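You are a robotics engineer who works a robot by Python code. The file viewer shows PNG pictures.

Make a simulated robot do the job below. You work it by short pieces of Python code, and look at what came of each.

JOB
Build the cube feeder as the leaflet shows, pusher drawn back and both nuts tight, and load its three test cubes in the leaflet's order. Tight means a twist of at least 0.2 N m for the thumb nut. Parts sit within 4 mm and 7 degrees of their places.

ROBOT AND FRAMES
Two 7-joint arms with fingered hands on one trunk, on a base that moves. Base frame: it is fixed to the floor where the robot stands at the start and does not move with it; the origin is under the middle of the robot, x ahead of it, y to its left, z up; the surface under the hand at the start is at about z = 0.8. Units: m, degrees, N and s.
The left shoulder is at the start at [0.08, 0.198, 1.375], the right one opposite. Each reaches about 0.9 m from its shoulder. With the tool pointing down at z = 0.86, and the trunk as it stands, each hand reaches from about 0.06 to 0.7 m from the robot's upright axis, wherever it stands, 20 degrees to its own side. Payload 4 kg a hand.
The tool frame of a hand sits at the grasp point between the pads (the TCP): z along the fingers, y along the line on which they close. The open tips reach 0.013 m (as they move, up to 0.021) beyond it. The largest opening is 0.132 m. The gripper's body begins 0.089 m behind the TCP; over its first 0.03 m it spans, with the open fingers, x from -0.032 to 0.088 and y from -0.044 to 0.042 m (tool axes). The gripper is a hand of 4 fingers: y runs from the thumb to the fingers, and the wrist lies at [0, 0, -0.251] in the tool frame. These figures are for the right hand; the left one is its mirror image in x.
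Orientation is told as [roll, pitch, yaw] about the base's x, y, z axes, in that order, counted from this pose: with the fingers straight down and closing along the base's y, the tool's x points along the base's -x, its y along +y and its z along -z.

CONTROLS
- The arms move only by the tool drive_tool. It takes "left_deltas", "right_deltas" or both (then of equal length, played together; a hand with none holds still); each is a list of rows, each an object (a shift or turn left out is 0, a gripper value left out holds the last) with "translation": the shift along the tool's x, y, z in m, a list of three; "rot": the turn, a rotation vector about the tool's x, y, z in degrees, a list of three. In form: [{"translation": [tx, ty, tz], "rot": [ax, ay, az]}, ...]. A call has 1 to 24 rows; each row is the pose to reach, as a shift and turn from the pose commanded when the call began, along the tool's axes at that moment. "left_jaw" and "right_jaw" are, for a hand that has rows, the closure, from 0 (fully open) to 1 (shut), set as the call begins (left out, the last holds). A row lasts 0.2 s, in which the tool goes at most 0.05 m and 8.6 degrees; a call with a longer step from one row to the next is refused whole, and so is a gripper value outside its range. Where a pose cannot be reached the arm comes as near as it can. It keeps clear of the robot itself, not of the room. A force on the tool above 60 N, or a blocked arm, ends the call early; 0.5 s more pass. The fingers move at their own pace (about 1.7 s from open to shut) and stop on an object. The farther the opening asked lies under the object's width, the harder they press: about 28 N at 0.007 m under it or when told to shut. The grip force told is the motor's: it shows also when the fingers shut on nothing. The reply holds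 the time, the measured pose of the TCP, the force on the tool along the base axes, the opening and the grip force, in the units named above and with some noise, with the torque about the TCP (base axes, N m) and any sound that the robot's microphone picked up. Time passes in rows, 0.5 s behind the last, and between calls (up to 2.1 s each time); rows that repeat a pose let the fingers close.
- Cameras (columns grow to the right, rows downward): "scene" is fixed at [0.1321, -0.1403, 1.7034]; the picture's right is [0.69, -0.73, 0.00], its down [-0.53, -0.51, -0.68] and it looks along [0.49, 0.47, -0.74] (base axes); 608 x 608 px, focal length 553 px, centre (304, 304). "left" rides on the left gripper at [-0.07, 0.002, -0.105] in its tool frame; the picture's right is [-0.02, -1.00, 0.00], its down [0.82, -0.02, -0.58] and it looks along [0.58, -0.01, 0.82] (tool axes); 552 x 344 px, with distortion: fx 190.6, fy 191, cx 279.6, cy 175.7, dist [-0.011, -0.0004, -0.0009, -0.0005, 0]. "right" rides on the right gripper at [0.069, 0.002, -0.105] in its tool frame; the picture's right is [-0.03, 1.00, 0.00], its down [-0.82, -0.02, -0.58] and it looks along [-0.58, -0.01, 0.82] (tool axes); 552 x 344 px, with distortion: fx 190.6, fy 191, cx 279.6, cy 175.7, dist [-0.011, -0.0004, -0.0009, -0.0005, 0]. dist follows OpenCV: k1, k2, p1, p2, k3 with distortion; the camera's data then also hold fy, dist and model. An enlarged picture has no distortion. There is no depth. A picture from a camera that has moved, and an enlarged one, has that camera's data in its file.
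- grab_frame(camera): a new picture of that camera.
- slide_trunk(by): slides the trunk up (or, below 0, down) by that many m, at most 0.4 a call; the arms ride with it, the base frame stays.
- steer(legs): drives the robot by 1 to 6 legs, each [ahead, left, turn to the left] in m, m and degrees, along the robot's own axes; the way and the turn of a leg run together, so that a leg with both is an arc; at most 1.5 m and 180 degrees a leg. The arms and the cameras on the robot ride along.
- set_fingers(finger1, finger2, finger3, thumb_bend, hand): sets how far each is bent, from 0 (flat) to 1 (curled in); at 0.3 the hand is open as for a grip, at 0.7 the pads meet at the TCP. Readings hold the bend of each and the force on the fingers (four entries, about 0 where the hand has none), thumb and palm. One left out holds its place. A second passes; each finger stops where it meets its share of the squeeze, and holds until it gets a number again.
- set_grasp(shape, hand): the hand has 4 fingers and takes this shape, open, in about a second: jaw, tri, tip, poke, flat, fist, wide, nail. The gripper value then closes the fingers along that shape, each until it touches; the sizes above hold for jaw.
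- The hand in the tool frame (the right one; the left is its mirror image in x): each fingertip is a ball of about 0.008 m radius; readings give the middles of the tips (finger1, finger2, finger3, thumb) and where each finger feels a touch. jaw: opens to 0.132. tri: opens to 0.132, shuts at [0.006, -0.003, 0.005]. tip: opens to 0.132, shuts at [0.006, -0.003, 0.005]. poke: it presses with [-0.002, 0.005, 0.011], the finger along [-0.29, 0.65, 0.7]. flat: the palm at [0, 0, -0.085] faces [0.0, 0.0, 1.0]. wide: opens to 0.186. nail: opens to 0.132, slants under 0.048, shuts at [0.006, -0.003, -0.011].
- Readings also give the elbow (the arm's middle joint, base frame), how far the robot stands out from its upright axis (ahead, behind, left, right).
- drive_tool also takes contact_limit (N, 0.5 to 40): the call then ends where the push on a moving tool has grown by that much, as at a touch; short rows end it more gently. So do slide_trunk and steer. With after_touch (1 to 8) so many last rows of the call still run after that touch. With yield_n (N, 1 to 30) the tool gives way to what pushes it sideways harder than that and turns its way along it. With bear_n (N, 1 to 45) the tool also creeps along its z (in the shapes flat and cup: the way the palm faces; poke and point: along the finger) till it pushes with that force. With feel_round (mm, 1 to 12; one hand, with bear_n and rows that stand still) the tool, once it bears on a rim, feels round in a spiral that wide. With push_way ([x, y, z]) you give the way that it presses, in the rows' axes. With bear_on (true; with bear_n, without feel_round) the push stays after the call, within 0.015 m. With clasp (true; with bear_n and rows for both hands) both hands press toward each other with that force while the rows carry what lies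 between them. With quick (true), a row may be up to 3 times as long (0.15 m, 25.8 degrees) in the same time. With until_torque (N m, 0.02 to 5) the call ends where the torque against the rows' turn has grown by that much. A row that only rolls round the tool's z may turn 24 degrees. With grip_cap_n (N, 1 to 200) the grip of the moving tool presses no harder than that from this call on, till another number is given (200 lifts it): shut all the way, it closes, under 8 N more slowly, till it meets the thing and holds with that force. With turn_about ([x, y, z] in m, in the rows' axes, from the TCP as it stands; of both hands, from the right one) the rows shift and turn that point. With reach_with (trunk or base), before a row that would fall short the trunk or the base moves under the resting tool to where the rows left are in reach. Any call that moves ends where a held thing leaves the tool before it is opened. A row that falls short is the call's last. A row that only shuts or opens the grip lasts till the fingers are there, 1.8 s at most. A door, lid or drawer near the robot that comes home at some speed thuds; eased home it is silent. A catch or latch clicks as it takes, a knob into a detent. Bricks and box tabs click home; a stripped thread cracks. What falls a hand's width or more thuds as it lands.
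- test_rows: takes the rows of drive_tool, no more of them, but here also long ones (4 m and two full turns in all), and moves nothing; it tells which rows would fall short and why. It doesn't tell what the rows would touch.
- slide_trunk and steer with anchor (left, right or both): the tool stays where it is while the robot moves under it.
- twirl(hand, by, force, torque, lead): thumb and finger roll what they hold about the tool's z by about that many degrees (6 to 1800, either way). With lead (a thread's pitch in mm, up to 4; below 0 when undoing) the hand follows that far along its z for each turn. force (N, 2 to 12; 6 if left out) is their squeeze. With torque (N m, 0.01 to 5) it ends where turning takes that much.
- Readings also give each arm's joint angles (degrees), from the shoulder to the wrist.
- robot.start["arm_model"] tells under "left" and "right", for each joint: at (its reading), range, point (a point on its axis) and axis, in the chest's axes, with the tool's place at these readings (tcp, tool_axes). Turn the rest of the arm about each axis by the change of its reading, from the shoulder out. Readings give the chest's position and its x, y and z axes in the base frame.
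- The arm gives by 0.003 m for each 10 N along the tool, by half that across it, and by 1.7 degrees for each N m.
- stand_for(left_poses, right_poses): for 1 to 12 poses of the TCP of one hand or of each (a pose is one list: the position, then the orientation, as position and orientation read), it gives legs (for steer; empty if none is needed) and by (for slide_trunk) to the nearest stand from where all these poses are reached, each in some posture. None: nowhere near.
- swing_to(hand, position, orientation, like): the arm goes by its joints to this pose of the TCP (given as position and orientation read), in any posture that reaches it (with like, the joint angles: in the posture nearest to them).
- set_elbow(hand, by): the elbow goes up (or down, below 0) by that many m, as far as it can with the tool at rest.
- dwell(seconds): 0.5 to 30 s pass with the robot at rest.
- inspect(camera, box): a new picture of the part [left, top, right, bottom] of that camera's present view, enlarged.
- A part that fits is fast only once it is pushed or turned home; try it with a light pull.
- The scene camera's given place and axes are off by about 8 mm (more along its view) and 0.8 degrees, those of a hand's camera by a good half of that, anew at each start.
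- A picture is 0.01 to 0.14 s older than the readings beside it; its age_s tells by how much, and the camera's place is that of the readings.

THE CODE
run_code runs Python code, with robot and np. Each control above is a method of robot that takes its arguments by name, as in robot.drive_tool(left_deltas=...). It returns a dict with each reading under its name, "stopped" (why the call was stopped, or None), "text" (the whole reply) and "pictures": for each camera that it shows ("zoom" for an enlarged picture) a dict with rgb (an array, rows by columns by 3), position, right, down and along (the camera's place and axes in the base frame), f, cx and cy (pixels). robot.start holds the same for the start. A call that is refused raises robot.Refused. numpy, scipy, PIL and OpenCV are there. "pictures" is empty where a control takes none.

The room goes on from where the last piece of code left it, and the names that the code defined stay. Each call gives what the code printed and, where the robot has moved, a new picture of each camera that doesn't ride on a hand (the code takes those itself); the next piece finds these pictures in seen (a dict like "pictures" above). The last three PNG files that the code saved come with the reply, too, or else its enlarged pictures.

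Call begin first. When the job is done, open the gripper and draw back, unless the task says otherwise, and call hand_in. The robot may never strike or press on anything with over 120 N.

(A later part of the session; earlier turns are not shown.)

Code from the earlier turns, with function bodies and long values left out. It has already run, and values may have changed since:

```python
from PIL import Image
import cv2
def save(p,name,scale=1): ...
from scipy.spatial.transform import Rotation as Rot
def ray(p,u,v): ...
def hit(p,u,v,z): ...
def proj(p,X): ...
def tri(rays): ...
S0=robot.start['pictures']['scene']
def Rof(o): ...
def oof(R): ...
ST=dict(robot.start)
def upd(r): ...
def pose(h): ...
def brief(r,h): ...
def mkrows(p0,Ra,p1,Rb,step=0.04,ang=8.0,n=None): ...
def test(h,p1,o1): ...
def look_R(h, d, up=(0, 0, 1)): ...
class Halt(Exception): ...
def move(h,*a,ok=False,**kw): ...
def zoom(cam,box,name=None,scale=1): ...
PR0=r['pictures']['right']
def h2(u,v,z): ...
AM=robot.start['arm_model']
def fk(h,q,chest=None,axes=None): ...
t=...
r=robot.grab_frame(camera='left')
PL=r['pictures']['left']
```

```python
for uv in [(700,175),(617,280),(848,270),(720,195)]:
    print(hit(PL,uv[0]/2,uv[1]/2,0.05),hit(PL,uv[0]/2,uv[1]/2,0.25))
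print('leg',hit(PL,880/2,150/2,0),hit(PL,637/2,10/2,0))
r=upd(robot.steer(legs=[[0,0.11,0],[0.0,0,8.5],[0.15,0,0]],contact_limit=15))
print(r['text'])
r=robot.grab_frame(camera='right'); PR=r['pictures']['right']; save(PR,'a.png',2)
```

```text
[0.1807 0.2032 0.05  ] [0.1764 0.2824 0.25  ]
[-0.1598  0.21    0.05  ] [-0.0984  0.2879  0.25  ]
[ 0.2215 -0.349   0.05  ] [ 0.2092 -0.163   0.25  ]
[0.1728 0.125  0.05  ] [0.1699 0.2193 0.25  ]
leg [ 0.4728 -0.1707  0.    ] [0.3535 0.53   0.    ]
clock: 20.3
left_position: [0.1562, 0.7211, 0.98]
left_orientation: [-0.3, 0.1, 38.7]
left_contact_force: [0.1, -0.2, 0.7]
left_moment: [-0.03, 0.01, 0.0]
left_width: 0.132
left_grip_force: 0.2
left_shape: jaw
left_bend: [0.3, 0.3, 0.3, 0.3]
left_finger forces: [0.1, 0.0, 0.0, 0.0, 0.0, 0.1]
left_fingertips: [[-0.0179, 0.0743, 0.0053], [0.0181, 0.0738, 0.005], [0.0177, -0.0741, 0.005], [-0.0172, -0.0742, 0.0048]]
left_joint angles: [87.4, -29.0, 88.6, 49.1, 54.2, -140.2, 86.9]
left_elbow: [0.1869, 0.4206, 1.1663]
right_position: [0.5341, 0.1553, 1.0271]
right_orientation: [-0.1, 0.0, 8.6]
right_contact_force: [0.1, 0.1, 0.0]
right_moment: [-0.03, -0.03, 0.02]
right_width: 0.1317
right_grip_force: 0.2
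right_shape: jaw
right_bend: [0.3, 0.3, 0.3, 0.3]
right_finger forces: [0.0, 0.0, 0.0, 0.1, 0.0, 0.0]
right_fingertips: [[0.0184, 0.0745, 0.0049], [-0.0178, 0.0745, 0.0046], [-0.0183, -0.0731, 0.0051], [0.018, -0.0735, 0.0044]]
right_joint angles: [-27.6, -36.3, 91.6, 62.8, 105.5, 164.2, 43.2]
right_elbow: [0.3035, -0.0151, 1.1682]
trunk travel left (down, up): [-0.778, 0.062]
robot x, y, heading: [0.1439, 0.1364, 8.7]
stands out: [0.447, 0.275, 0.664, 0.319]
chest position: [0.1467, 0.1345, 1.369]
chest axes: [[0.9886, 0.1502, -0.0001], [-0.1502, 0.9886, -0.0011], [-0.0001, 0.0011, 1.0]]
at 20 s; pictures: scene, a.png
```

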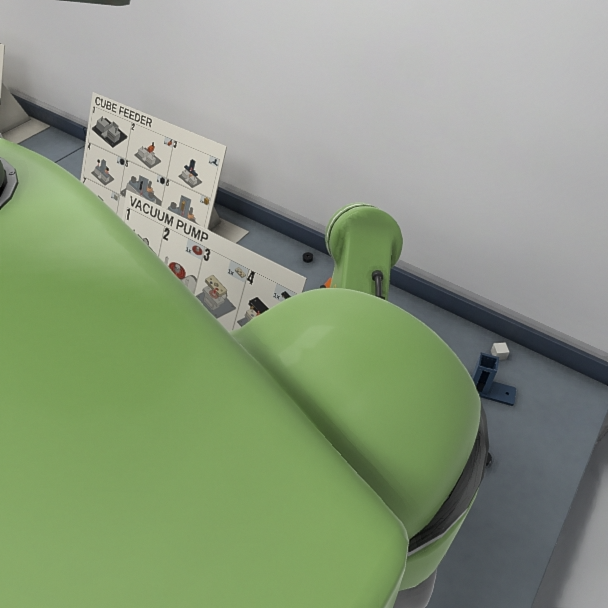

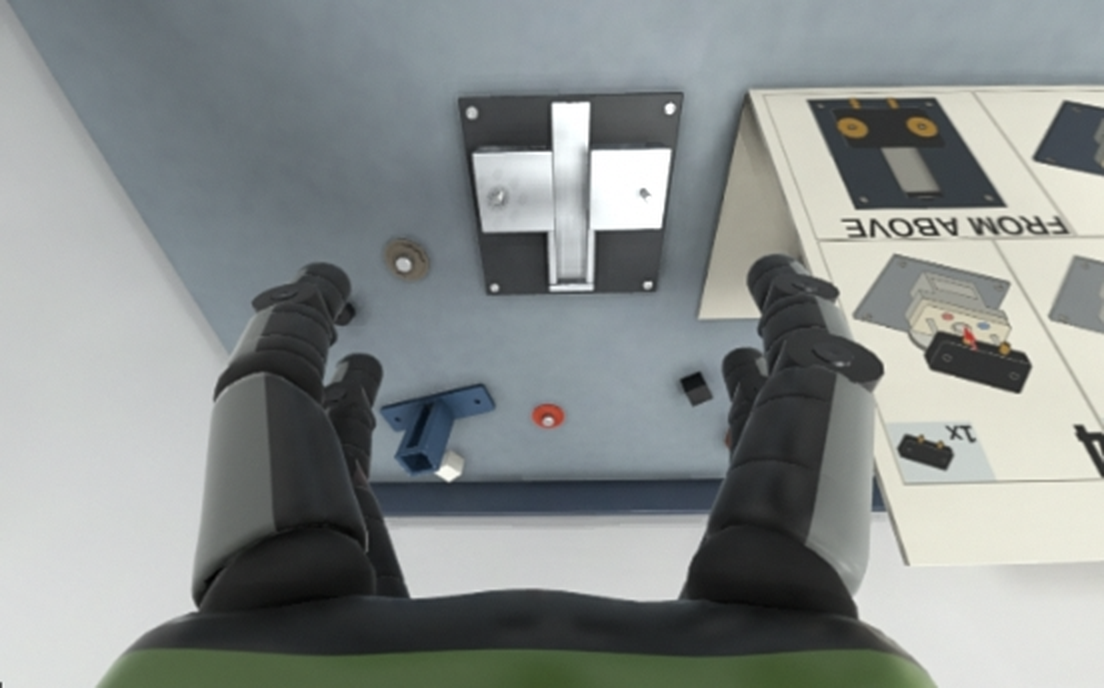

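```python
TH=8.6
cT,sT=np.cos(np.radians(TH)),np.sin(np.radians(TH))
def W(u,v,z): return np.array([u*cT-v*sT,u*sT+v*cT,z])
def UV(p): return np.array([p[0]*cT+p[1]*sT,-p[0]*sT+p[1]*cT,p[2]])
scr=[hit(PR,u/2,v/2,0.81) for u,v in [(472,113),(670,108),(649,285),(494,288)]]
print([UV(s) for s in scr])
def zoom_at(cam,X,half=46,name=None,scale=1,P=None):
    if P is None: P=robot.grab_frame(camera=cam)['pictures'][cam]
    u,v=proj(P,X); hv=half*344/552
    u=np.clip(u,half,552-half); v=np.clip(v,hv,344-hv)
    return zoom(cam,[round(u-half),round(v-hv),round(u+half),round(v+hv)],name,scale)
p=zoom_at('right',np.mean(scr,0),92,'a.png',2)
print({k:v for k,v in p.items() if k!='rgb'})
r=robot.inspect(camera='right',box=[200,20,380,160]); print(r.keys(),r['text'])
r=robot.grab_frame(camera='right'); print(r.keys())
p=zoom_at('right',scr[0],46,'b.png',2)
for k in range(4):
    q=robot.grab_frame(camera='right')['pictures']['right']; print(q['position'],q['along'],q['right'])
```

```text
[array([0.4993, 0.011 , 0.81  ]), array([0.4993, 0.1537, 0.81  ]), array([0.6378, 0.154 , 0.81  ]), array([0.6377, 0.0102, 0.81  ])]
{'position': array([0.4663, 0.146 , 1.1335]), 'right': array([-0.1273,  0.9918, -0.0008]), 'down': array([0.8105, 0.1046, 0.5764]), 'along': array([ 0.5718,  0.0727, -0.8172]), 'f': 567.9, 'cx': 256.2, 'cy': 386.1, 'age_s': 0.045}
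dict_keys(['stopped', 'text', '2.46 times; it has an f, cx and cy of its own', 'pictures']) 2.46 times; it has an f, cx and cy of its own
dict_keys(['stopped', 'text', 'taken', 'pictures'])
[0.4663 0.146  1.1335] [ 0.5718  0.0727 -0.8172] [-0.1273  0.9918 -0.0008]
[0.4663 0.146  1.1335] [ 0.5718  0.0727 -0.8172] [-0.1273  0.9918 -0.0008]
[0.4663 0.146  1.1335] [ 0.5718  0.0727 -0.8172] [-0.1273  0.9918 -0.0008]
[0.4663 0.146  1.1335] [ 0.5718  0.0727 -0.8172] [-0.1273  0.9918 -0.0008]
at 20 s; pictures: a.png, b.png
```

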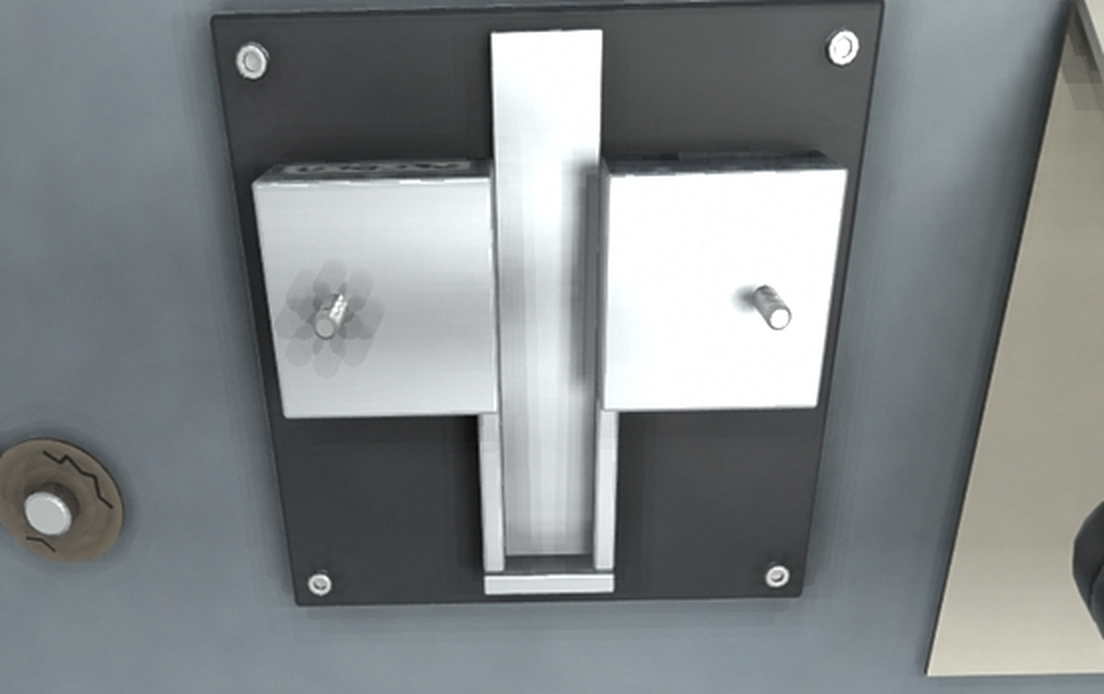

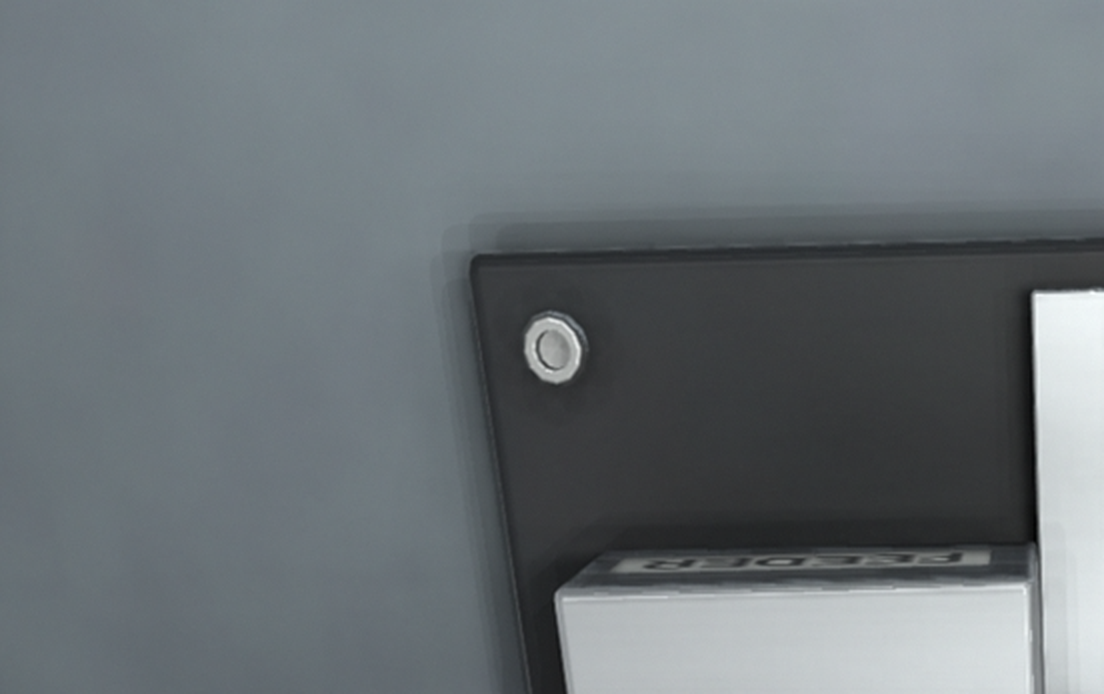

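```python
def screw_px(p,X):
    u,v=proj(p,X); g=p['rgb'].astype(float).mean(2)
    dist=np.linalg.norm(X-p['position']); s=p['f']/dist
    R_=int(0.016*s); u0,v0=int(u),int(v)
    m=np.zeros(g.shape,np.uint8); cv2.circle(m,(u0,v0),R_,1,-1)
    if m.sum()<50: return None
    b=((g>150)&(m>0)).astype(np.uint8)
    b=cv2.morphologyEx(b,cv2.MORPH_CLOSE,np.ones((3,3),np.uint8))
    cs,_=cv2.findContours(b,cv2.RETR_EXTERNAL,cv2.CHAIN_APPROX_NONE)
    best=None
    for c in cs:
        c=cv2.convexHull(c); A=cv2.contourArea(c); A0=np.pi*(0.004*s)**2
        if 0.45*A0<A<1.7*A0:
            M=cv2.moments(c); cc=np.array([M['m10']/M['m00'],M['m01']/M['m00']]); d=np.linalg.norm(cc-[u,v])
            if best is None or d<best[0]: best=(d,cc,A/A0)
    return None if best is None else best[1]
VIEWS={'right':[],'left':[]}
def calib_view(cam):
    P=robot.grab_frame(camera=cam)['pictures'][cam]; obs=[];tiles=[]
    for i,X in enumerate(scr):
        u,v=proj(P,X)
        if not(10<u<542 and 8<v<336): tiles.append(np.zeros((100,100,3),np.uint8)); continue
        p=zoom_at(cam,X,46,P=P); c=screw_px(p,X)
        im=p['rgb'].copy()
        cc=c if c is not None else proj(p,X)
        if c is not None: obs.append((i,p,c)); cv2.circle(im,(int(round(c[0])),int(round(c[1]))),1,(255,0,0),-1)
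        im=np.pad(im,((200,200),(200,200),(0,0))); a,b=int(cc[0])+200,int(cc[1])+200
        t=im[b-50:b+50,a-50:a+50]; tiles.append(t if t.shape==(100,100,3) else np.zeros((100,100,3),np.uint8))
    whole=zoom_at(cam,np.mean(scr,0)+[0,0,0.02],92,P=P)
    VIEWS[cam].append(dict(P=P,obs=obs,whole=whole,tiles=np.hstack(tiles),pose=pose(cam)))
    return len(obs)
print(calib_view('right'))
ctr=UV(np.mean(scr,0)); print(ctr)
plan=[((0.57,0.05,0.97),(0,0,TH)),((0.58,0.05,0.99),(0,0,TH+50)),((0.57,0.06,0.99),(0,0,TH+100)),((0.58,0.06,1.0),(0,0,TH-45))]
for p,o in plan:
    t=test('right',W(*p),o)
```

```text
4
[0.5685 0.0822 0.81  ]
every row is in reach
right fingertips at the last pose, as now bent (base frame): [[0.527, 0.204, 0.966], [0.563, 0.209, 0.966], [0.585, 0.063, 0.966], [0.549, 0.058, 0.966]]
every row is in reach
right fingertips at the last pose, as now bent (base frame): [[0.493, 0.158, 0.986], [0.512, 0.189, 0.986], [0.638, 0.112, 0.986], [0.62, 0.081, 0.986]]
every row is in reach
right fingertips at the last pose, as now bent (base frame): [[0.49, 0.103, 0.986], [0.479, 0.137, 0.986], [0.619, 0.184, 0.986], [0.63, 0.15, 0.986]]
every row is in reach
right fingertips at the last pose, as now bent (base frame): [[0.594, 0.215, 0.996], [0.623, 0.194, 0.996], [0.535, 0.075, 0.996], [0.506, 0.096, 0.996]]
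at 20 s; pictures: scene, 050_zoom.png, 051_zoom.png, 052_zoom.png
```

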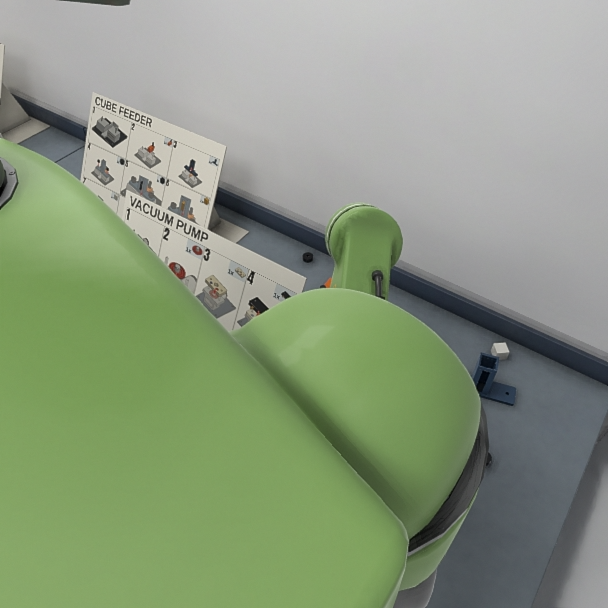

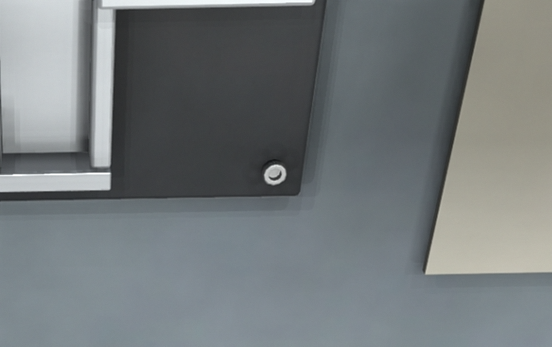

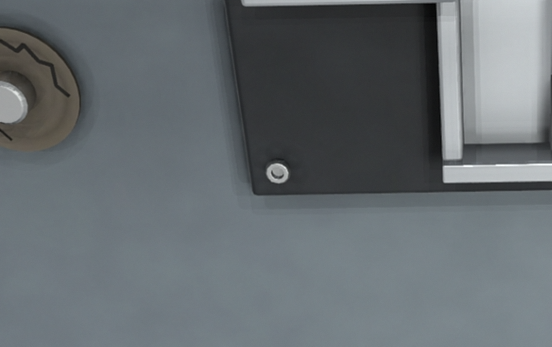

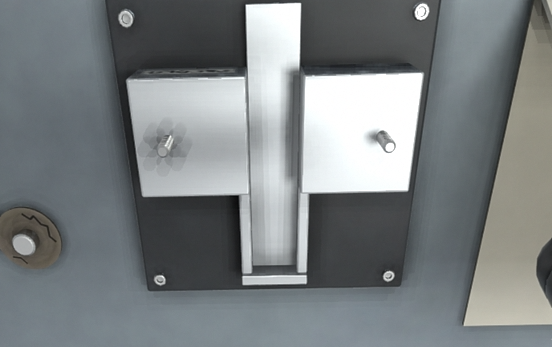

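```python
plan=[((0.55,0.07,0.96),(0,0,TH)),((0.56,0.06,0.98),(0,0,TH+50)),((0.57,0.06,0.98),(0,0,TH+100)),((0.58,0.06,0.98),(0,0,TH+160)),((0.56,0.03,0.97),(0,0,TH+80)),((0.53,0.02,0.98),(0,-20,TH+20)),((0.56,0.07,0.99),(0,0,TH-45))]
for p,o in plan:
    p0,Ra=pose('right'); t=robot.test_rows(right_deltas=mkrows(p0,Ra,W(*p),Rof(o),n=8))
    if 'every row' not in t['text']: print('skip',p,o,t['text']); continue
    move('right',W(*p),o,hold=2); print(ST['right_joint angles'],calib_view('right'))
Image.fromarray(np.vstack([v['tiles'] for v in VIEWS['right']])).save('a.png')
ims=[v['whole']['rgb'][:344] for v in VIEWS['right']]
if len(ims)%2: ims.append(ims[0]*0)
Image.fromarray(np.vstack([np.hstack(ims[i:i+2]) for i in range(0,len(ims),2)])).save('b.png')
```

```text
right t 21.8 stop None pos [0.5342, 0.1503, 0.9609] ori [-0.1, 0.1, 8.6] F [-0.2, -0.2, 0.2] M [0.02, 0.01, -0.03] w 0.1317 g 0.0
    right joints allow a turn about the tool's z of: [130.0, -240.0]
[-27.1, -34.9, 79.1, 69.1, 118.6, 149.6, 55.7] 4
right t 24.2 stop None pos [0.5438, 0.1424, 0.9796] ori [0.0, -0.1, 58.5] F [-0.4, 0.5, 0.7] M [0.0, -0.02, 0.0] w 0.1317 g 0.1
    right joints allow a turn about the tool's z of: [180.0, -180.0]
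[-25.1, -38.9, 91.5, 59.6, 121.1, 146.6, 6.1] 4
right t 26.3 stop None pos [0.5543, 0.1435, 0.9798] ori [0.1, 0.1, 109.0] F [0.7, 0.0, 0.0] M [0.01, -0.02, -0.01] w 0.1317 g 0.2
    right joints allow a turn about the tool's z of: [230.0, -130.0]
[-24.3, -38.4, 96.1, 51.9, 125.1, 141.4, -40.9] 4
right t 28.6 stop None pos [0.5656, 0.1477, 0.9794] ori [0.1, 0.0, 168.4] F [0.1, 0.3, 0.0] M [0.0, 0.01, 0.04] w 0.1317 g 0.0
    right joints allow a turn about the tool's z of: [290.0, -70.0]
[-23.9, -35.7, 96.1, 48.7, 125.7, 140.4, -100.2] 4
right t 31.1 stop None pos [0.5474, 0.1142, 0.9708] ori [-0.2, -0.1, 88.4] F [-0.6, -0.1, -0.4] M [0.02, -0.01, 0.0] w 0.1317 g 0.0
    right joints allow a turn about the tool's z of: [210.0, -140.0]
[-20.4, -37.5, 81.8, 70.7, 115.8, 153.0, -33.7] 4
right t 33.4 stop None pos [0.5215, 0.0983, 0.9795] ori [0.5, -20.2, 28.7] F [-0.2, -0.1, 0.9] M [0.01, 0.02, -0.01] w 0.1317 g 0.1
    right joints allow a turn about the tool's z of: [150.0, -220.0]
[-19.7, -42.8, 51.2, 116.6, 132.1, 132.4, 41.3] 4
right t 35.6 stop None pos [0.5436, 0.153, 0.9896] ori [-0.4, 0.0, -36.4] F [-0.5, -0.4, -0.6] M [-0.01, -0.03, -0.04] w 0.1317 g 0.1
    right joints allow a turn about the tool's z of: [80.0, -270.0]
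[-26.5, -27.3, 70.6, 73.7, 108.1, 161.3, 89.8] 3
at 36 s; pictures: scene, a.png, b.png
```

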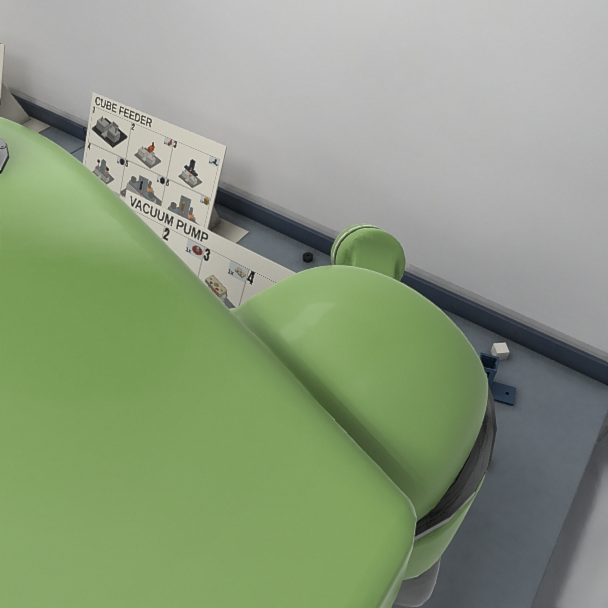

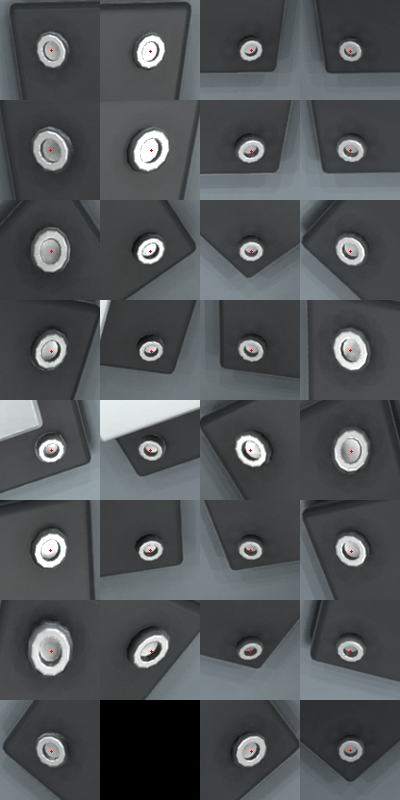

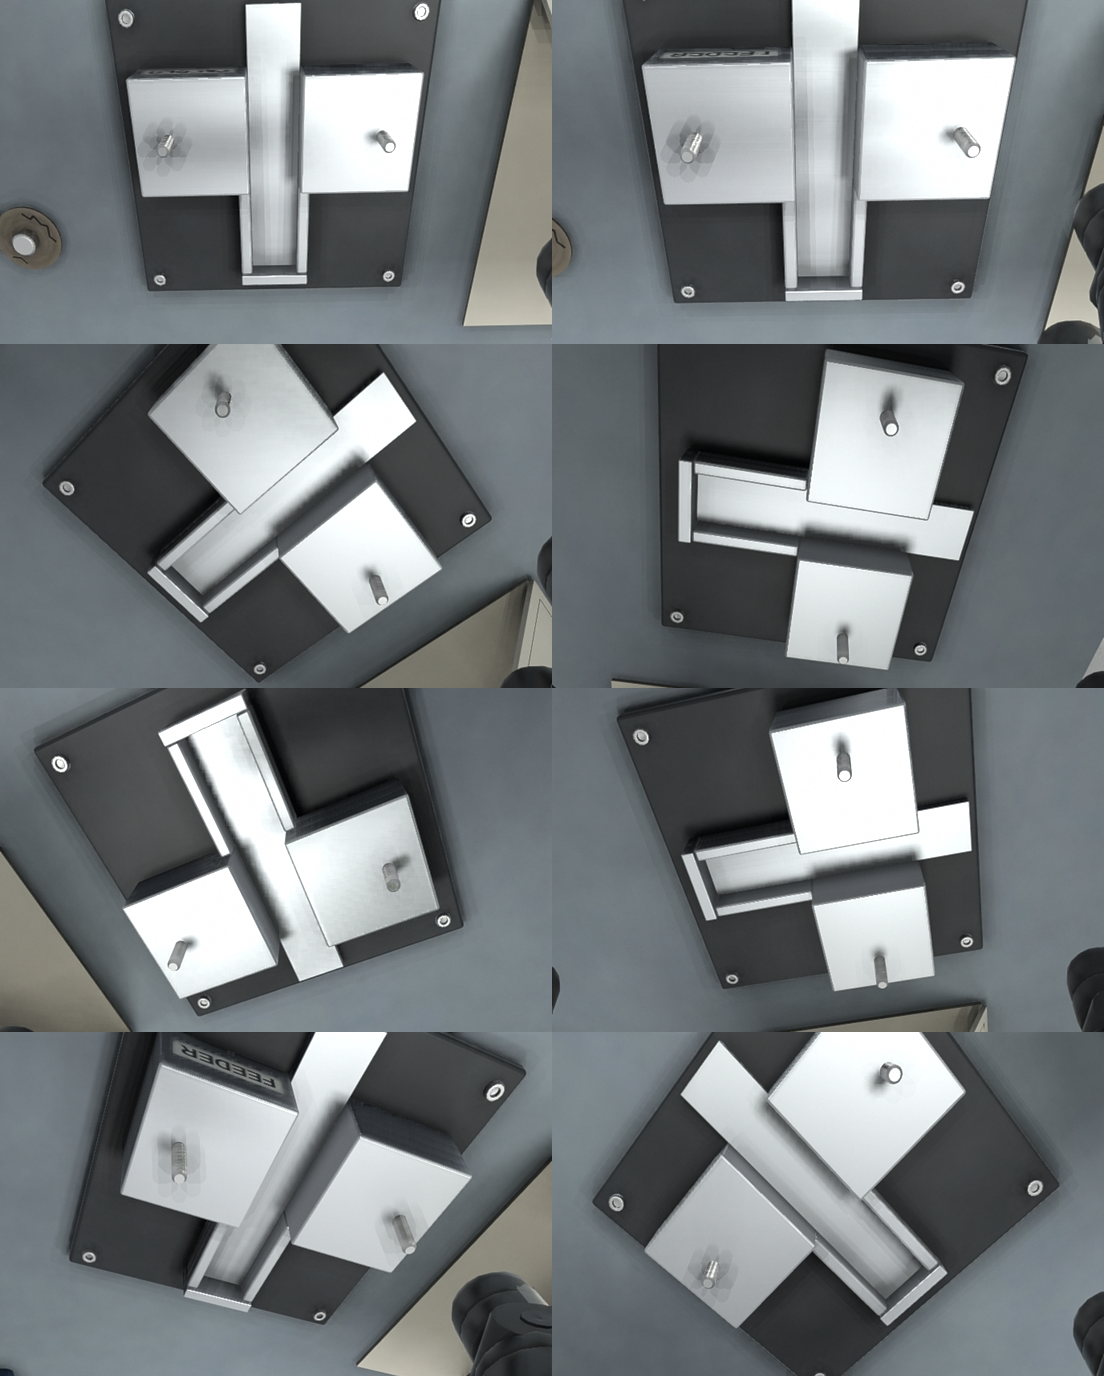

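```python
from scipy.optimize import least_squares
def camR(p):
    M=np.c_[p['right'],p['down'],p['along']]; U,_,Vt=np.linalg.svd(M); return U@Vt
def apply(p,d,e=None):
    R=camR(p); q=dict(p); pos=np.array(p['position'])+R@d[:3]; R=R@Rot.from_rotvec(d[3:6]).as_matrix()
    if e is not None:
        pos=pos+e[:3]; R=Rot.from_rotvec(e[3:]).as_matrix()@R
    q['position']=pos; q['right'],q['down'],q['along']=R.T; return q
def bundle(cam,fixX=None):
    V=VIEWS[cam]; n=len(V)
    def res(x,full=False):
        d=x[:6]; X=x[6:18].reshape(4,3) if fixX is None else fixX; E=x[18:].reshape(n,6); out=[]
        for k,v in enumerate(V):
            for i,p,c in v['obs']:
                out+=list((proj(apply(p,d,E[k]),X[i])-c)/0.7)
        if full: return np.array(out)*0.7
        out+=list(d[:3]/0.004)+list(d[3:]/0.008)+list((E[:,:3]/0.0005).ravel())+list((E[:,3:]/0.002).ravel())
        out+=list((x[6:18]-np.ravel(scr))/0.1)
        return np.array(out)
    x0=np.r_[np.zeros(6),np.ravel(scr),np.zeros(6*n)]
    s=least_squares(res,x0,x_scale=0.001)
    C=np.linalg.inv(s.jac.T@s.jac); sd=np.sqrt(np.diag(C))
    print('d mm',s.x[:3]*1e3,'deg',np.degrees(s.x[3:6]),'sd',sd[:3]*1e3,np.degrees(sd[3:6]))
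    print('rms px',np.sqrt(np.mean(res(s.x,True)**2)),'cost',2*s.cost)
    E=s.x[18:].reshape(n,6); print(np.c_[E[:,:3]*1e3,np.degrees(E[:,3:])].round(2))
    X=s.x[6:18].reshape(4,3); print(np.array([UV(x) for x in X]),sd[6:9]*1e3)
    return s.x[:6],X,E
dR,SCR,ER=bundle('right')
DC={'right':dR,'left':np.zeros(6)}
print([np.linalg.norm(SCR[i]-SCR[(i+1)%4]) for i in range(4)])
for v in VIEWS['right']:
    p,R=v['pose']; print(R.T@(v['P']['position']-p), R.T@v['P']['along'])
```

```text
d mm [ 3.5238 -1.8136 -3.5181] deg [-0.3658  0.0813 -0.2474] sd [0.8399 1.2426 2.2363] [0.1085 0.2407 0.2848]
rms px 0.16647240216889098 cost 20.229180708704625
[[ 0.2  -0.1  -0.13 -0.04 -0.04 -0.1 ]
 [-0.1   0.08  0.3   0.02 -0.01  0.07]
 [ 0.68  0.59  0.01  0.16 -0.12 -0.02]
 [-0.08 -0.42 -0.09 -0.1   0.   -0.02]
 [-0.27  0.05 -0.07  0.    0.06  0.06]
 [ 0.02 -0.51 -0.05 -0.11 -0.01  0.02]
 [-0.17  0.15 -0.05  0.02  0.02  0.  ]
 [-0.28  0.16  0.08  0.03  0.06  0.01]]
[[0.4986 0.0129 0.8088]
 [0.4986 0.1571 0.8085]
 [0.6387 0.1571 0.8086]
 [0.6388 0.0129 0.8086]] [0.7114 0.7096 2.1025]
[np.float64(0.14413243476715193), np.float64(0.1401578680847292), np.float64(0.14417699327325104), np.float64(0.1401550144135545)]
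[ 0.0684  0.0008 -0.1064] [-0.5762 -0.0122  0.8172]
[ 0.0695  0.0007 -0.1042] [-0.5779 -0.0142  0.816 ]
[ 0.0697  0.001  -0.1055] [-0.576  -0.0138  0.8173]
[ 0.0683 -0.0009 -0.1056] [-0.5785 -0.0149  0.8156]
[ 0.0704  0.0022 -0.1065] [-0.5773 -0.0152  0.8164]
[ 0.0699  0.0001 -0.1055] [-0.5793 -0.0146  0.815 ]
[ 0.0693 -0.0009 -0.106 ] [-0.5769 -0.0145  0.8166]
[ 0.0668  0.0024 -0.106 ] [-0.578  -0.018   0.8158]
at 36 s; pictures: none, as the robot has not moved
```

```python
A=[]
for k in range(8):
    r=upd(robot.dwell(seconds=0.5)); P=robot.grab_frame(camera='right')['pictures']['right']
    p=zoom('right',[230,20,322,77]); 
    q=zoom_at('right',SCR[0],46,P=P); c=screw_px(q,SCR[0])
    A.append(np.r_[r['right_position'],r['right_orientation'],P['position'],P['along'],c-[q['cx'],q['cy']]])
    print(A[-1],r['right_joint angles'])
print(np.std(A,0))
save(P,'a.png')
```

```text
[   0.5433    0.1528    0.9897   -0.5      -0.1     -36.3       0.4888    0.1949    1.0963    0.4533   -0.3581   -0.8163 -354.4524 -463.853 ] [-26.5, -27.3, 70.5, 73.9, 108.2, 161.2, 89.7]
[   0.5432    0.1527    0.9898   -0.4      -0.1     -36.3       0.4888    0.1948    1.0964    0.4537   -0.3579   -0.8162 -354.3704 -464.3758] [-26.5, -27.3, 70.5, 73.9, 108.2, 161.2, 89.7]
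[   0.5432    0.1527    0.9898   -0.4      -0.1     -36.3       0.4888    0.1948    1.0964    0.4536   -0.3579   -0.8162 -354.6547 -465.0649] [-26.5, -27.3, 70.5, 73.9, 108.2, 161.2, 89.7]
[   0.5433    0.1528    0.9898   -0.4      -0.1     -36.3       0.4888    0.1948    1.0964    0.4536   -0.3579   -0.8162 -354.579  -464.4926] [-26.5, -27.3, 70.5, 73.9, 108.2, 161.2, 89.7]
[   0.5433    0.1528    0.9898   -0.4      -0.1     -36.3       0.4888    0.1948    1.0965    0.4537   -0.3579   -0.8162 -354.6074 -464.5537] [-26.5, -27.3, 70.6, 73.9, 108.2, 161.2, 89.7]
[   0.5433    0.1527    0.9898   -0.4      -0.1     -36.3       0.4888    0.1948    1.0964    0.4536   -0.3579   -0.8162 -354.5111 -464.4505] [-26.5, -27.3, 70.6, 73.9, 108.2, 161.2, 89.7]
[   0.5433    0.1528    0.9898   -0.4      -0.1     -36.3       0.4888    0.1948    1.0964    0.4536   -0.3579   -0.8162 -354.6357 -464.9094] [-26.5, -27.3, 70.6, 73.9, 108.2, 161.2, 89.7]
[   0.5433    0.1527    0.9898   -0.4      -0.1     -36.3       0.4888    0.1948    1.0965    0.4536   -0.3579   -0.8162 -354.5516 -464.4763] [-26.5, -27.3, 70.6, 73.9, 108.2, 161.2, 89.7]
[0.     0.     0.     0.0331 0.     0.     0.     0.     0.0001 0.0001 0.0001 0.     0.0905 0.3396]
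at 40 s; pictures: scene, a.png
```

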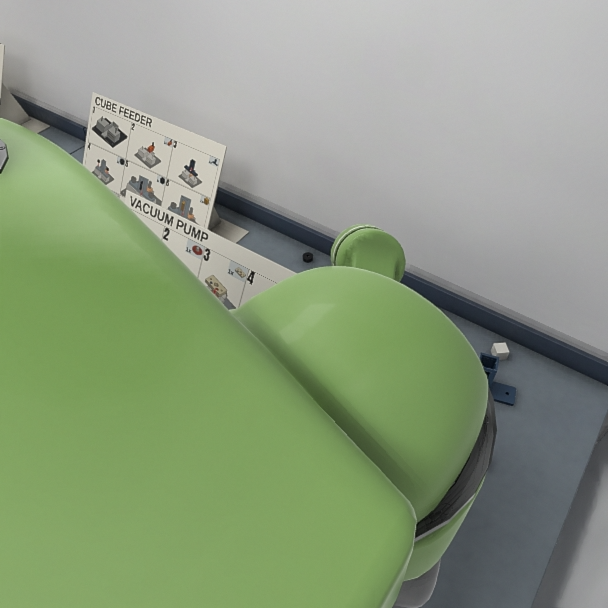

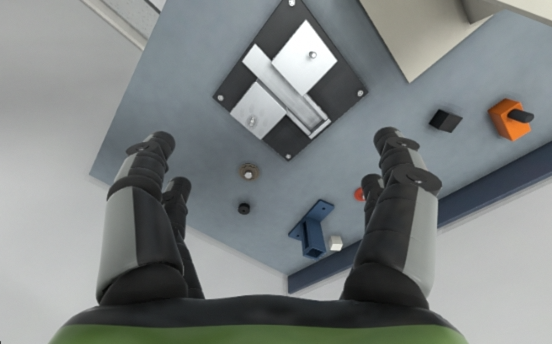

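```python
v=VIEWS['right'][-1]; print(v['P']['position'],[o[1]['position'] for o in v['obs']],v['pose'][0])
def mnt(h='right'):
    P=robot.grab_frame(camera=h)['pictures'][h]; p,R=pose(h); print('   tcp',p,ST[h+'_orientation'],'cam',P['position'],'mount',R.T@(P['position']-p),R.T@P['along'],R.T@P['right'])
mnt()
for tgt,o in [((0.60,0.03,0.97),(0,0,TH)),((0.68,0.0,1.0),(0,0,TH+10))]:
    print('target',W(*tgt))
    move('right',W(*tgt),o,hold=2,quiet=True); mnt()
    for k in range(3): upd(robot.dwell(seconds=0.5)); mnt()
save(P,'a.png')
```

```text
[0.4917 0.1952 1.0956] [array([0.4917, 0.1952, 1.0956]), array([0.4917, 0.1952, 1.0956]), array([0.4917, 0.1952, 1.0956])] [0.5436 0.153  0.9896]
   tcp [0.5433 0.1527 0.9898] [-0.4, -0.1, -36.3] cam [0.4888 0.1948 1.0965] mount [ 0.0687  0.0009 -0.1068] [-0.576  -0.0142  0.8173] [-0.0242  0.9997  0.0003]
target [0.5888 0.1194 0.97  ]
   tcp [0.5891 0.12   0.9697] [0.2, 0.2, 8.4] cam [0.5223 0.1114 1.0765] mount [ 0.0677  0.0016 -0.1066] [-0.5763 -0.0153  0.8171] [-0.0267  0.9996 -0.0001]
   tcp [0.5888 0.12   0.9697] [0.1, 0.2, 8.3] cam [0.5219 0.1116 1.0764] mount [ 0.0678  0.0015 -0.1065] [-0.577  -0.0144  0.8167] [-0.0269  0.9996 -0.0012]
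   tcp [0.5888 0.1201 0.9697] [0.1, 0.2, 8.3] cam [0.5212 0.1111 1.0763] mount [ 0.0686  0.001  -0.1064] [-0.5781 -0.0132  0.816 ] [-0.0248  0.9997 -0.0013]
   tcp [0.5888 0.1201 0.9697] [0.2, 0.2, 8.3] cam [0.5212 0.1111 1.0763] mount [ 0.0686  0.0012 -0.1064] [-0.5781 -0.0146  0.8159] [-0.0247  0.9997  0.0004]
target [0.6724 0.1017 1.    ]
   tcp [0.6707 0.1    1.0008] [-0.2, -0.2, 18.6] cam [0.6068 0.08   1.1067] mount [ 0.0666  0.0011 -0.1061] [-0.5769 -0.0128  0.8167] [-0.0245  0.9997 -0.0017]
   tcp [0.6712 0.0996 1.0005] [-0.2, -0.2, 18.6] cam [0.6072 0.0796 1.1063] mount [ 0.0667  0.0011 -0.106 ] [-0.5775 -0.0132  0.8163] [-0.025   0.9996 -0.0016]
   tcp [0.6722 0.1009 1.0004] [-0.2, -0.2, 18.6] cam [0.6059 0.0789 1.1057] mount [ 0.0695 -0.0001 -0.1055] [-0.5757 -0.0133  0.8175] [-0.0258  0.9997 -0.0018]
   tcp [0.6722 0.1009 1.0004] [-0.2, -0.2, 18.6] cam [0.6059 0.0789 1.1056] mount [ 0.0695 -0.0001 -0.1054] [-0.5757 -0.0133  0.8175] [-0.0258  0.9997 -0.0018]
at 46 s; pictures: scene, a.png
```

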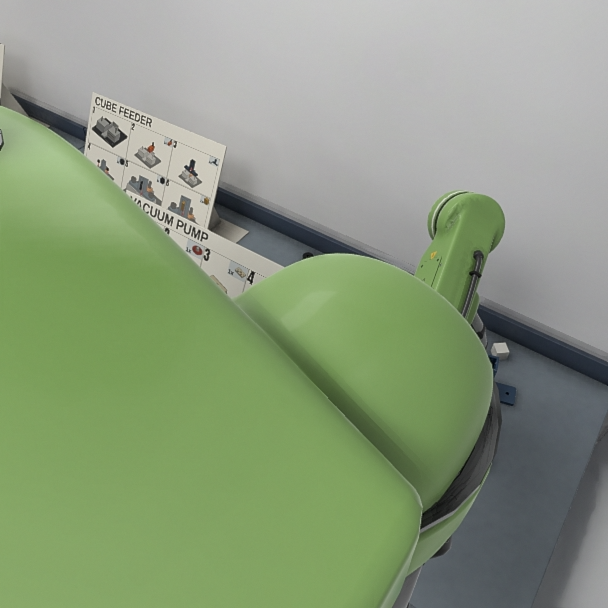

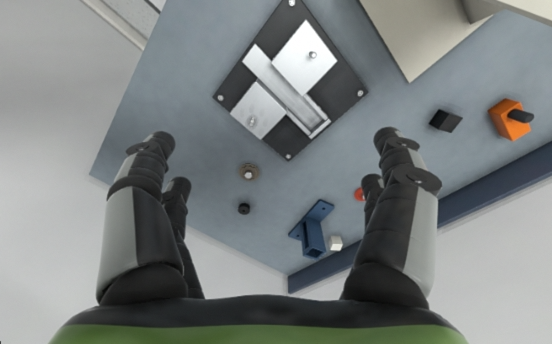

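```python
v=VIEWS['right'][-1]; i,p,c=v['obs'][0]; print(c-[p['cx'],p['cy']],p['f'],q['f'],A[-1][-2:])
def resect(cam,verbose=True,P=None):
    # find the true camera pose from the four screws; returns the correction (base frame)
    if P is None: P=robot.grab_frame(camera=cam)['pictures'][cam]
    obs=[]
    for i,X in enumerate(SCR):
        u,v=proj(apply(P,DC[cam]),X)
        if not(10<u<542 and 8<v<336): continue
        p=zoom_at(cam,X,46,P=apply(P,DC[cam])); c=screw_px(apply(p,DC[cam]),X)
        if c is not None: obs.append((i,p,c))
    def res(e):
        out=[]
        for i,p,c in obs: out+=list((proj(apply(p,DC[cam],e),SCR[i])-c)/0.4)
        return np.r_[out,e[:3]/0.001,e[3:]/0.002]
    s=least_squares(res,np.zeros(6),x_scale=0.001)
    if verbose: print('   resect n',len(obs),'mm',(s.x[:3]*1e3).round(2),'deg',np.degrees(s.x[3:]).round(2),'raw px',(res(np.zeros(6))[:-6]*0.4).round(1),'cost',round(2*s.cost,1))
    return s.x,P
for tgt,o in [((0.56,0.06,0.96),(0,0,TH)),((0.565,0.06,0.96),(0,0,TH)),((0.565,0.065,0.96),(0,0,TH))]:
    print('target',W(*tgt))
    move('right',W(*tgt),o,hold=2,quiet=True); mnt(); resect('right')
    for k in range(2): upd(robot.dwell(seconds=1)); mnt(); resect('right')
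save(P,'a.png')
```

```text
[-354.3865 -463.1903] 1136.8 1136.8 [-354.5516 -464.4763]
target [0.5447 0.1431 0.96  ]
   tcp [0.5468 0.1423 0.9599] [0.2, -0.1, 8.8] cam [0.477  0.1308 1.0668] mount [ 0.0706 -0.0003 -0.107 ] [-0.5781 -0.0165  0.8158] [-0.0254  0.9997  0.0022]
   resect n 4 mm [ 0.64  0.38 -1.07] deg [0.02 0.03 0.05] raw px [ 3.7  3.8 -0.3  2.9  0.8 -0.6  2.7 -0.3] cost 2.8
   tcp [0.5466 0.1423 0.96  ] [0.3, -0.1, 8.8] cam [0.4769 0.1307 1.067 ] mount [ 0.0705 -0.0002 -0.1071] [-0.5779 -0.0175  0.8159] [-0.0248  0.9997  0.0038]
   resect n 4 mm [ 0.77  0.42 -0.97] deg [0.02 0.06 0.05] raw px [ 3.7  3.6  0.2  2.7  0.9 -0.7  3.  -0.5] cost 3.1
   tcp [0.5466 0.1423 0.96  ] [0.3, -0.1, 8.8] cam [0.4769 0.1307 1.067 ] mount [ 0.0705 -0.0002 -0.1071] [-0.5779 -0.0175  0.8159] [-0.0248  0.9997  0.0038]
   resect n 4 mm [ 0.75  0.38 -1.  ] deg [0.03 0.05 0.05] raw px [ 3.7  3.7  0.1  2.8  0.8 -0.6  2.9 -0.4] cost 3.0
target [0.5497 0.1438 0.96  ]
   tcp [0.5478 0.1439 0.9604] [-0.2, 0.3, 8.2] cam [0.4799 0.1348 1.0661] mount [ 0.0691  0.0003 -0.1053] [-0.5749 -0.0129  0.8182] [-0.0215  0.9998  0.0006]
   resect n 4 mm [1.44 0.02 0.49] deg [ 0.04 -0.05 -0.05] raw px [ 0.5 10.4 -1.3 11.2 -1.1  7.2 -0.3  6.5] cost 3.0
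   tcp [0.5477 0.1438 0.9606] [-0.1, 0.3, 8.3] cam [0.4797 0.1346 1.0662] mount [ 0.0692  0.0005 -0.1052] [-0.5755 -0.0148  0.8176] [-0.0231  0.9997  0.0019]
   resect n 4 mm [1.27 0.12 0.38] deg [ 0.03 -0.08 -0.06] raw px [ 0.8 10.1 -1.4 11.2 -1.1  7.2 -0.1  6.5] cost 2.7
   tcp [0.5477 0.1438 0.9606] [-0.1, 0.3, 8.3] cam [0.4797 0.1346 1.0662] mount [ 0.0692  0.0005 -0.1052] [-0.5755 -0.0148  0.8176] [-0.0231  0.9997  0.0019]
   resect n 4 mm [1.4  0.17 0.41] deg [ 0.02 -0.06 -0.07] raw px [ 0.9 10.3 -1.3 11.6 -1.2  7.2 -0.   6.5] cost 3.0
target [0.5489 0.1488 0.96  ]
   tcp [0.5484 0.1497 0.9598] [-0.4, -0.2, 8.9] cam [0.4802 0.1401 1.0656] mount [ 0.0685  0.0003 -0.106 ] [-0.5792 -0.0144  0.815 ] [-0.0258  0.9997 -0.0006]
   resect n 4 mm [ 1.06 -0.42 -0.33] deg [-0.01  0.07  0.08] raw px [-2.1  5.1 -4.1  3.4 -2.6  0.8 -1.   1.3] cost 4.3
   tcp [0.5483 0.1494 0.9598] [-0.4, -0.2, 8.8] cam [0.4802 0.1397 1.0656] mount [ 0.0684  0.0001 -0.106 ] [-0.5792 -0.0134  0.815 ] [-0.0247  0.9997 -0.0012]
   resect n 4 mm [ 0.59 -0.24 -0.44] deg [-0.03 -0.01  0.03] raw px [-1.5  3.8 -3.9  3.3 -2.4  0.8 -0.8  1.3] cost 1.0
   tcp [0.5484 0.1494 0.9598] [-0.4, -0.2, 8.8] cam [0.4802 0.1397 1.0656] mount [ 0.0685  0.0001 -0.106 ] [-0.5792 -0.0134  0.815 ] [-0.0248  0.9997 -0.0011]
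   resect n 4 mm [ 0.99 -0.29 -0.34] deg [-0.03  0.06  0.06] raw px [-1.8  4.7 -3.9  3.7 -2.2  0.7 -0.8  1.3] cost 2.8
at 55 s; pictures: scene, a.png
```

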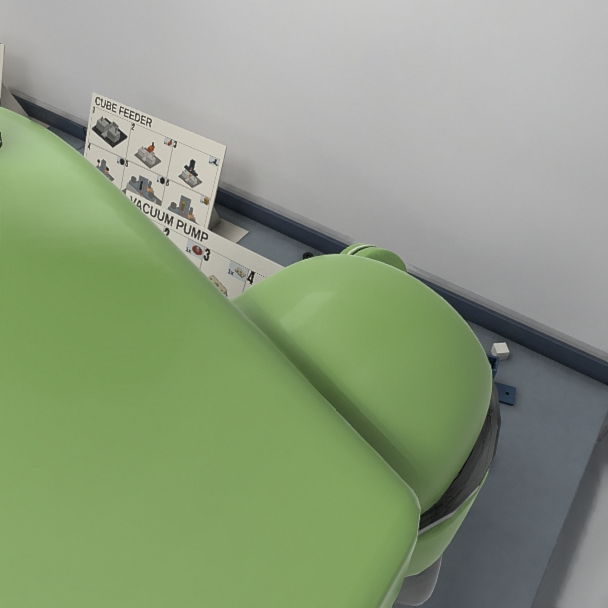

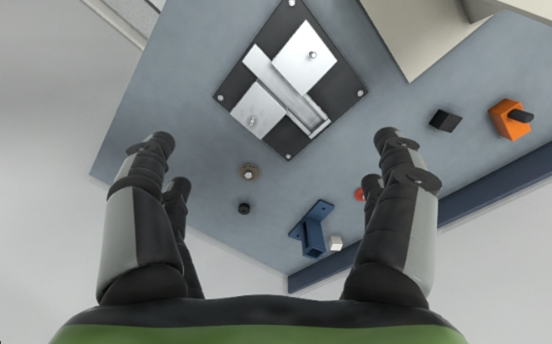

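```python
FO=SCR.mean(0); a_=(SCR[2]+SCR[3]-SCR[0]-SCR[1]); b_=(SCR[1]+SCR[2]-SCR[0]-SCR[3])
FY=np.degrees((np.arctan2(a_[1],a_[0])+np.arctan2(b_[1],b_[0])-np.pi/2)/2); print(FO,FY)
def F(a,b,z):
    c,s=np.cos(np.radians(FY)),np.sin(np.radians(FY)); return np.array([FO[0]+a*c-b*s,FO[1]+a*s+b*c,z])
def AB(p):
    c,s=np.cos(np.radians(FY)),np.sin(np.radians(FY)); d=np.array(p)-FO; return np.array([d[0]*c+d[1]*s,-d[0]*s+d[1]*c,p[2]])
WH=[apply(v['whole'],dR,ER[k]) for k,v in enumerate(VIEWS['right'])]
def projN(p,X):
    d=X-p['position']; c=np.stack([d@p['right'],d@p['down'],d@p['along']],-1)
    x=c[...,0]/c[...,2]; y=c[...,1]/c[...,2]
    if p.get('dist') is not None:
        k1,k2,p1,p2,k3=p['dist']; r2=x*x+y*y; g=1+k1*r2+k2*r2*r2
        x,y=x*g+2*p1*x*y+p2*(r2+2*x*x), y*g+p1*(r2+2*y*y)+2*p2*x*y
    return np.stack([p['cx']+p['f']*x,p['cy']+p.get('fy',p['f'])*y],-1)
def ortho(p,c,yaw,half,res=0.0002,halfb=None):
    # picture up = direction yaw, picture left = its left
    hb=half if halfb is None else halfb
    n=int(round(half/res)); m=int(round(hb/res)); aa=-(np.arange(-n,n+1))*res; bb=-(np.arange(-m,m+1))*res
    A_,B_=np.meshgrid(aa,bb,indexing='ij'); cs,sn=np.cos(np.radians(yaw)),np.sin(np.radians(yaw))
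    X=np.stack([c[0]+A_*cs-B_*sn,c[1]+A_*sn+B_*cs,np.full_like(A_,c[2])],-1)
    uv=projN(p,X).astype(np.float32)
    im=cv2.remap(p['rgb'],uv[...,0],uv[...,1],cv2.INTER_CUBIC,borderValue=0)
    ok=(uv[...,0]>1)&(uv[...,0]<p['rgb'].shape[1]-2)&(uv[...,1]>1)&(uv[...,1]<p['rgb'].shape[0]-2)
    return im,ok
def grid(im,res,step=0.01,col=(255,60,60)):
    im=np.ascontiguousarray(im).copy(); h,w=im.shape[:2]; n,m=h//2,w//2; s=step/res
    for i in range(-int(n/s),int(n/s)+1):
        for j in range(-int(m/s),int(m/s)+1):
            y=int(round(n-i*s));x=int(round(m-j*s)); cv2.drawMarker(im,(x,y),col if (i or j) else (0,255,0),cv2.MARKER_CROSS,5 if (i or j) else 11,1)
    return im
# triangulate from clicks in the montage
def T2(cl):
    rs=[ray(WH[k],u-552*(k%2),v-344*(k//2)) for k,u,v in cl]; X,e=tri(rs); return AB(X),np.round(np.array(e)*1e3,1)
print('studR',T2([(0,163,151),(1,688,156),(2,222,410),(3,891,429),(4,393,884),(5,845,775),(6,179,1178),(7,710,1281)]))
print('studL',T2([(0,389,147),(1,972,149),(2,383,600),(3,844,659),(4,174,965),(5,882,984),(6,410,1249),(7,894,1075)]))
print('blockL rear inner',T2([(0,301,193),(1,859,199),(2,280,559),(3,797,559),(4,231,864),(5,814,904),(6,290,1238),(7,861,1197)]))
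print('blockL front inner',T2([(0,303,77),(1,862,58),(2,375,481),(3,912,573),(4,280,965),(5,923,887),(6,361,1135),(7,769,1100)]))
print('blockR rear inner',T2([(0,247,193),(1,794,203),(2,240,513),(3,807,500),(4,286,845),(5,800,853),(6,239,1227),(7,818,1242)]))
print('blockR front inner',T2([(0,246,79),(1,791,62),(2,338,429),(3,928,519),(4,329,946),(5,918,832),(6,297,1112),(7,722,1155)]))
print('floor front R',T2([(0,246,4),(2,384,374),(3,972,509),(4,342,967),(5,969,802),(7,682,1094)]))
print('floor front L',T2([(0,300,3),(2,416,421),(3,956,559),(4,305,981),(5,971,851),(7,720,1042)]))
print('stop rear R',T2([(0,243,284),(1,786,300),(2,148,573),(3,680,460),(4,244,692),(5,683,855),(6,185,1297),(7,887,1324)]))
print('stop rear L',T2([(0,307,284),(1,862,299),(2,199,621),(3,679,541),(4,159,731),(5,708,920),(6,247,1311),(7,946,1273)]))
```

```text
[0.5496 0.1691 0.8086] 8.61058498654856
studR (array([-0.0198, -0.0528,  0.8574]), array([0.1, 0.1, 0.3, 0.4, 0.4, 0.4, 0.5, 0.6]))
studL (array([-0.0201,  0.0528,  0.8583]), array([0.2, 0.6, 0.4, 0.3, 0.5, 0.3, 0.3, 0.2]))
blockL rear inner (array([0.0076, 0.0142, 0.8355]), array([0.7, 0.2, 1.3, 1.1, 1.4, 0.9, 1.7, 0.5]))
blockL front inner (array([-0.0473,  0.0134,  0.8377]), array([0.4, 1.5, 0.4, 0.8, 1.3, 1.1, 0.8, 1.3]))
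blockR rear inner (array([ 0.0074, -0.0137,  0.8368]), array([0.8, 1.1, 0.5, 0.2, 0.9, 0.3, 0.2, 2. ]))
blockR front inner (array([-0.0473, -0.014 ,  0.837 ]), array([1. , 0.3, 0.2, 0.4, 0.3, 0.1, 0.5, 0.2]))
floor front R (array([-0.0747, -0.0128,  0.8115]), array([0.3, 0.4, 1.3, 0.8, 0.4, 0.3]))
floor front L (array([-0.0746,  0.0123,  0.8128]), array([0.6, 0.4, 1.4, 2.6, 0.6, 1. ]))
stop rear R (array([ 0.0655, -0.019 ,  0.8258]), array([0.2, 0.1, 0.3, 0.2, 1.5, 0.5, 0.9, 0.3]))
stop rear L (array([0.0658, 0.0191, 0.8253]), array([0.9, 0.4, 0.8, 0.3, 0.7, 0.9, 0.2, 0.4]))
at 55 s; pictures: none, as the robot has not moved
```

```python
def avg_ortho(ps,c,yaw,half,res=0.0002,halfb=None):
    S=0;N=0
    for p in ps:
        im,ok=ortho(p,c,yaw,half,res,halfb); S=S+im*ok[...,None].astype(float); N=N+ok[...,None]
    return (S/np.maximum(N,1)).astype(np.uint8)
Image.fromarray(grid(avg_ortho(WH,F(0,0,0.837),FY,0.085),0.0002)).save('a.png')
Image.fromarray(np.hstack([grid(avg_ortho(WH,F(0.04,0,z),FY,0.04,0.0001,0.025),0.0001) for z in (0.8255,0.823)])).save('b.png')
Image.fromarray(np.hstack([grid(ortho(WH[k],F(0.04,0,0.812),FY,0.04,0.0001,0.025)[0],0.0001) for k in (1,3)])).save('c.png')
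```

```text
at 55 s; pictures: a.png, b.png, c.png
```

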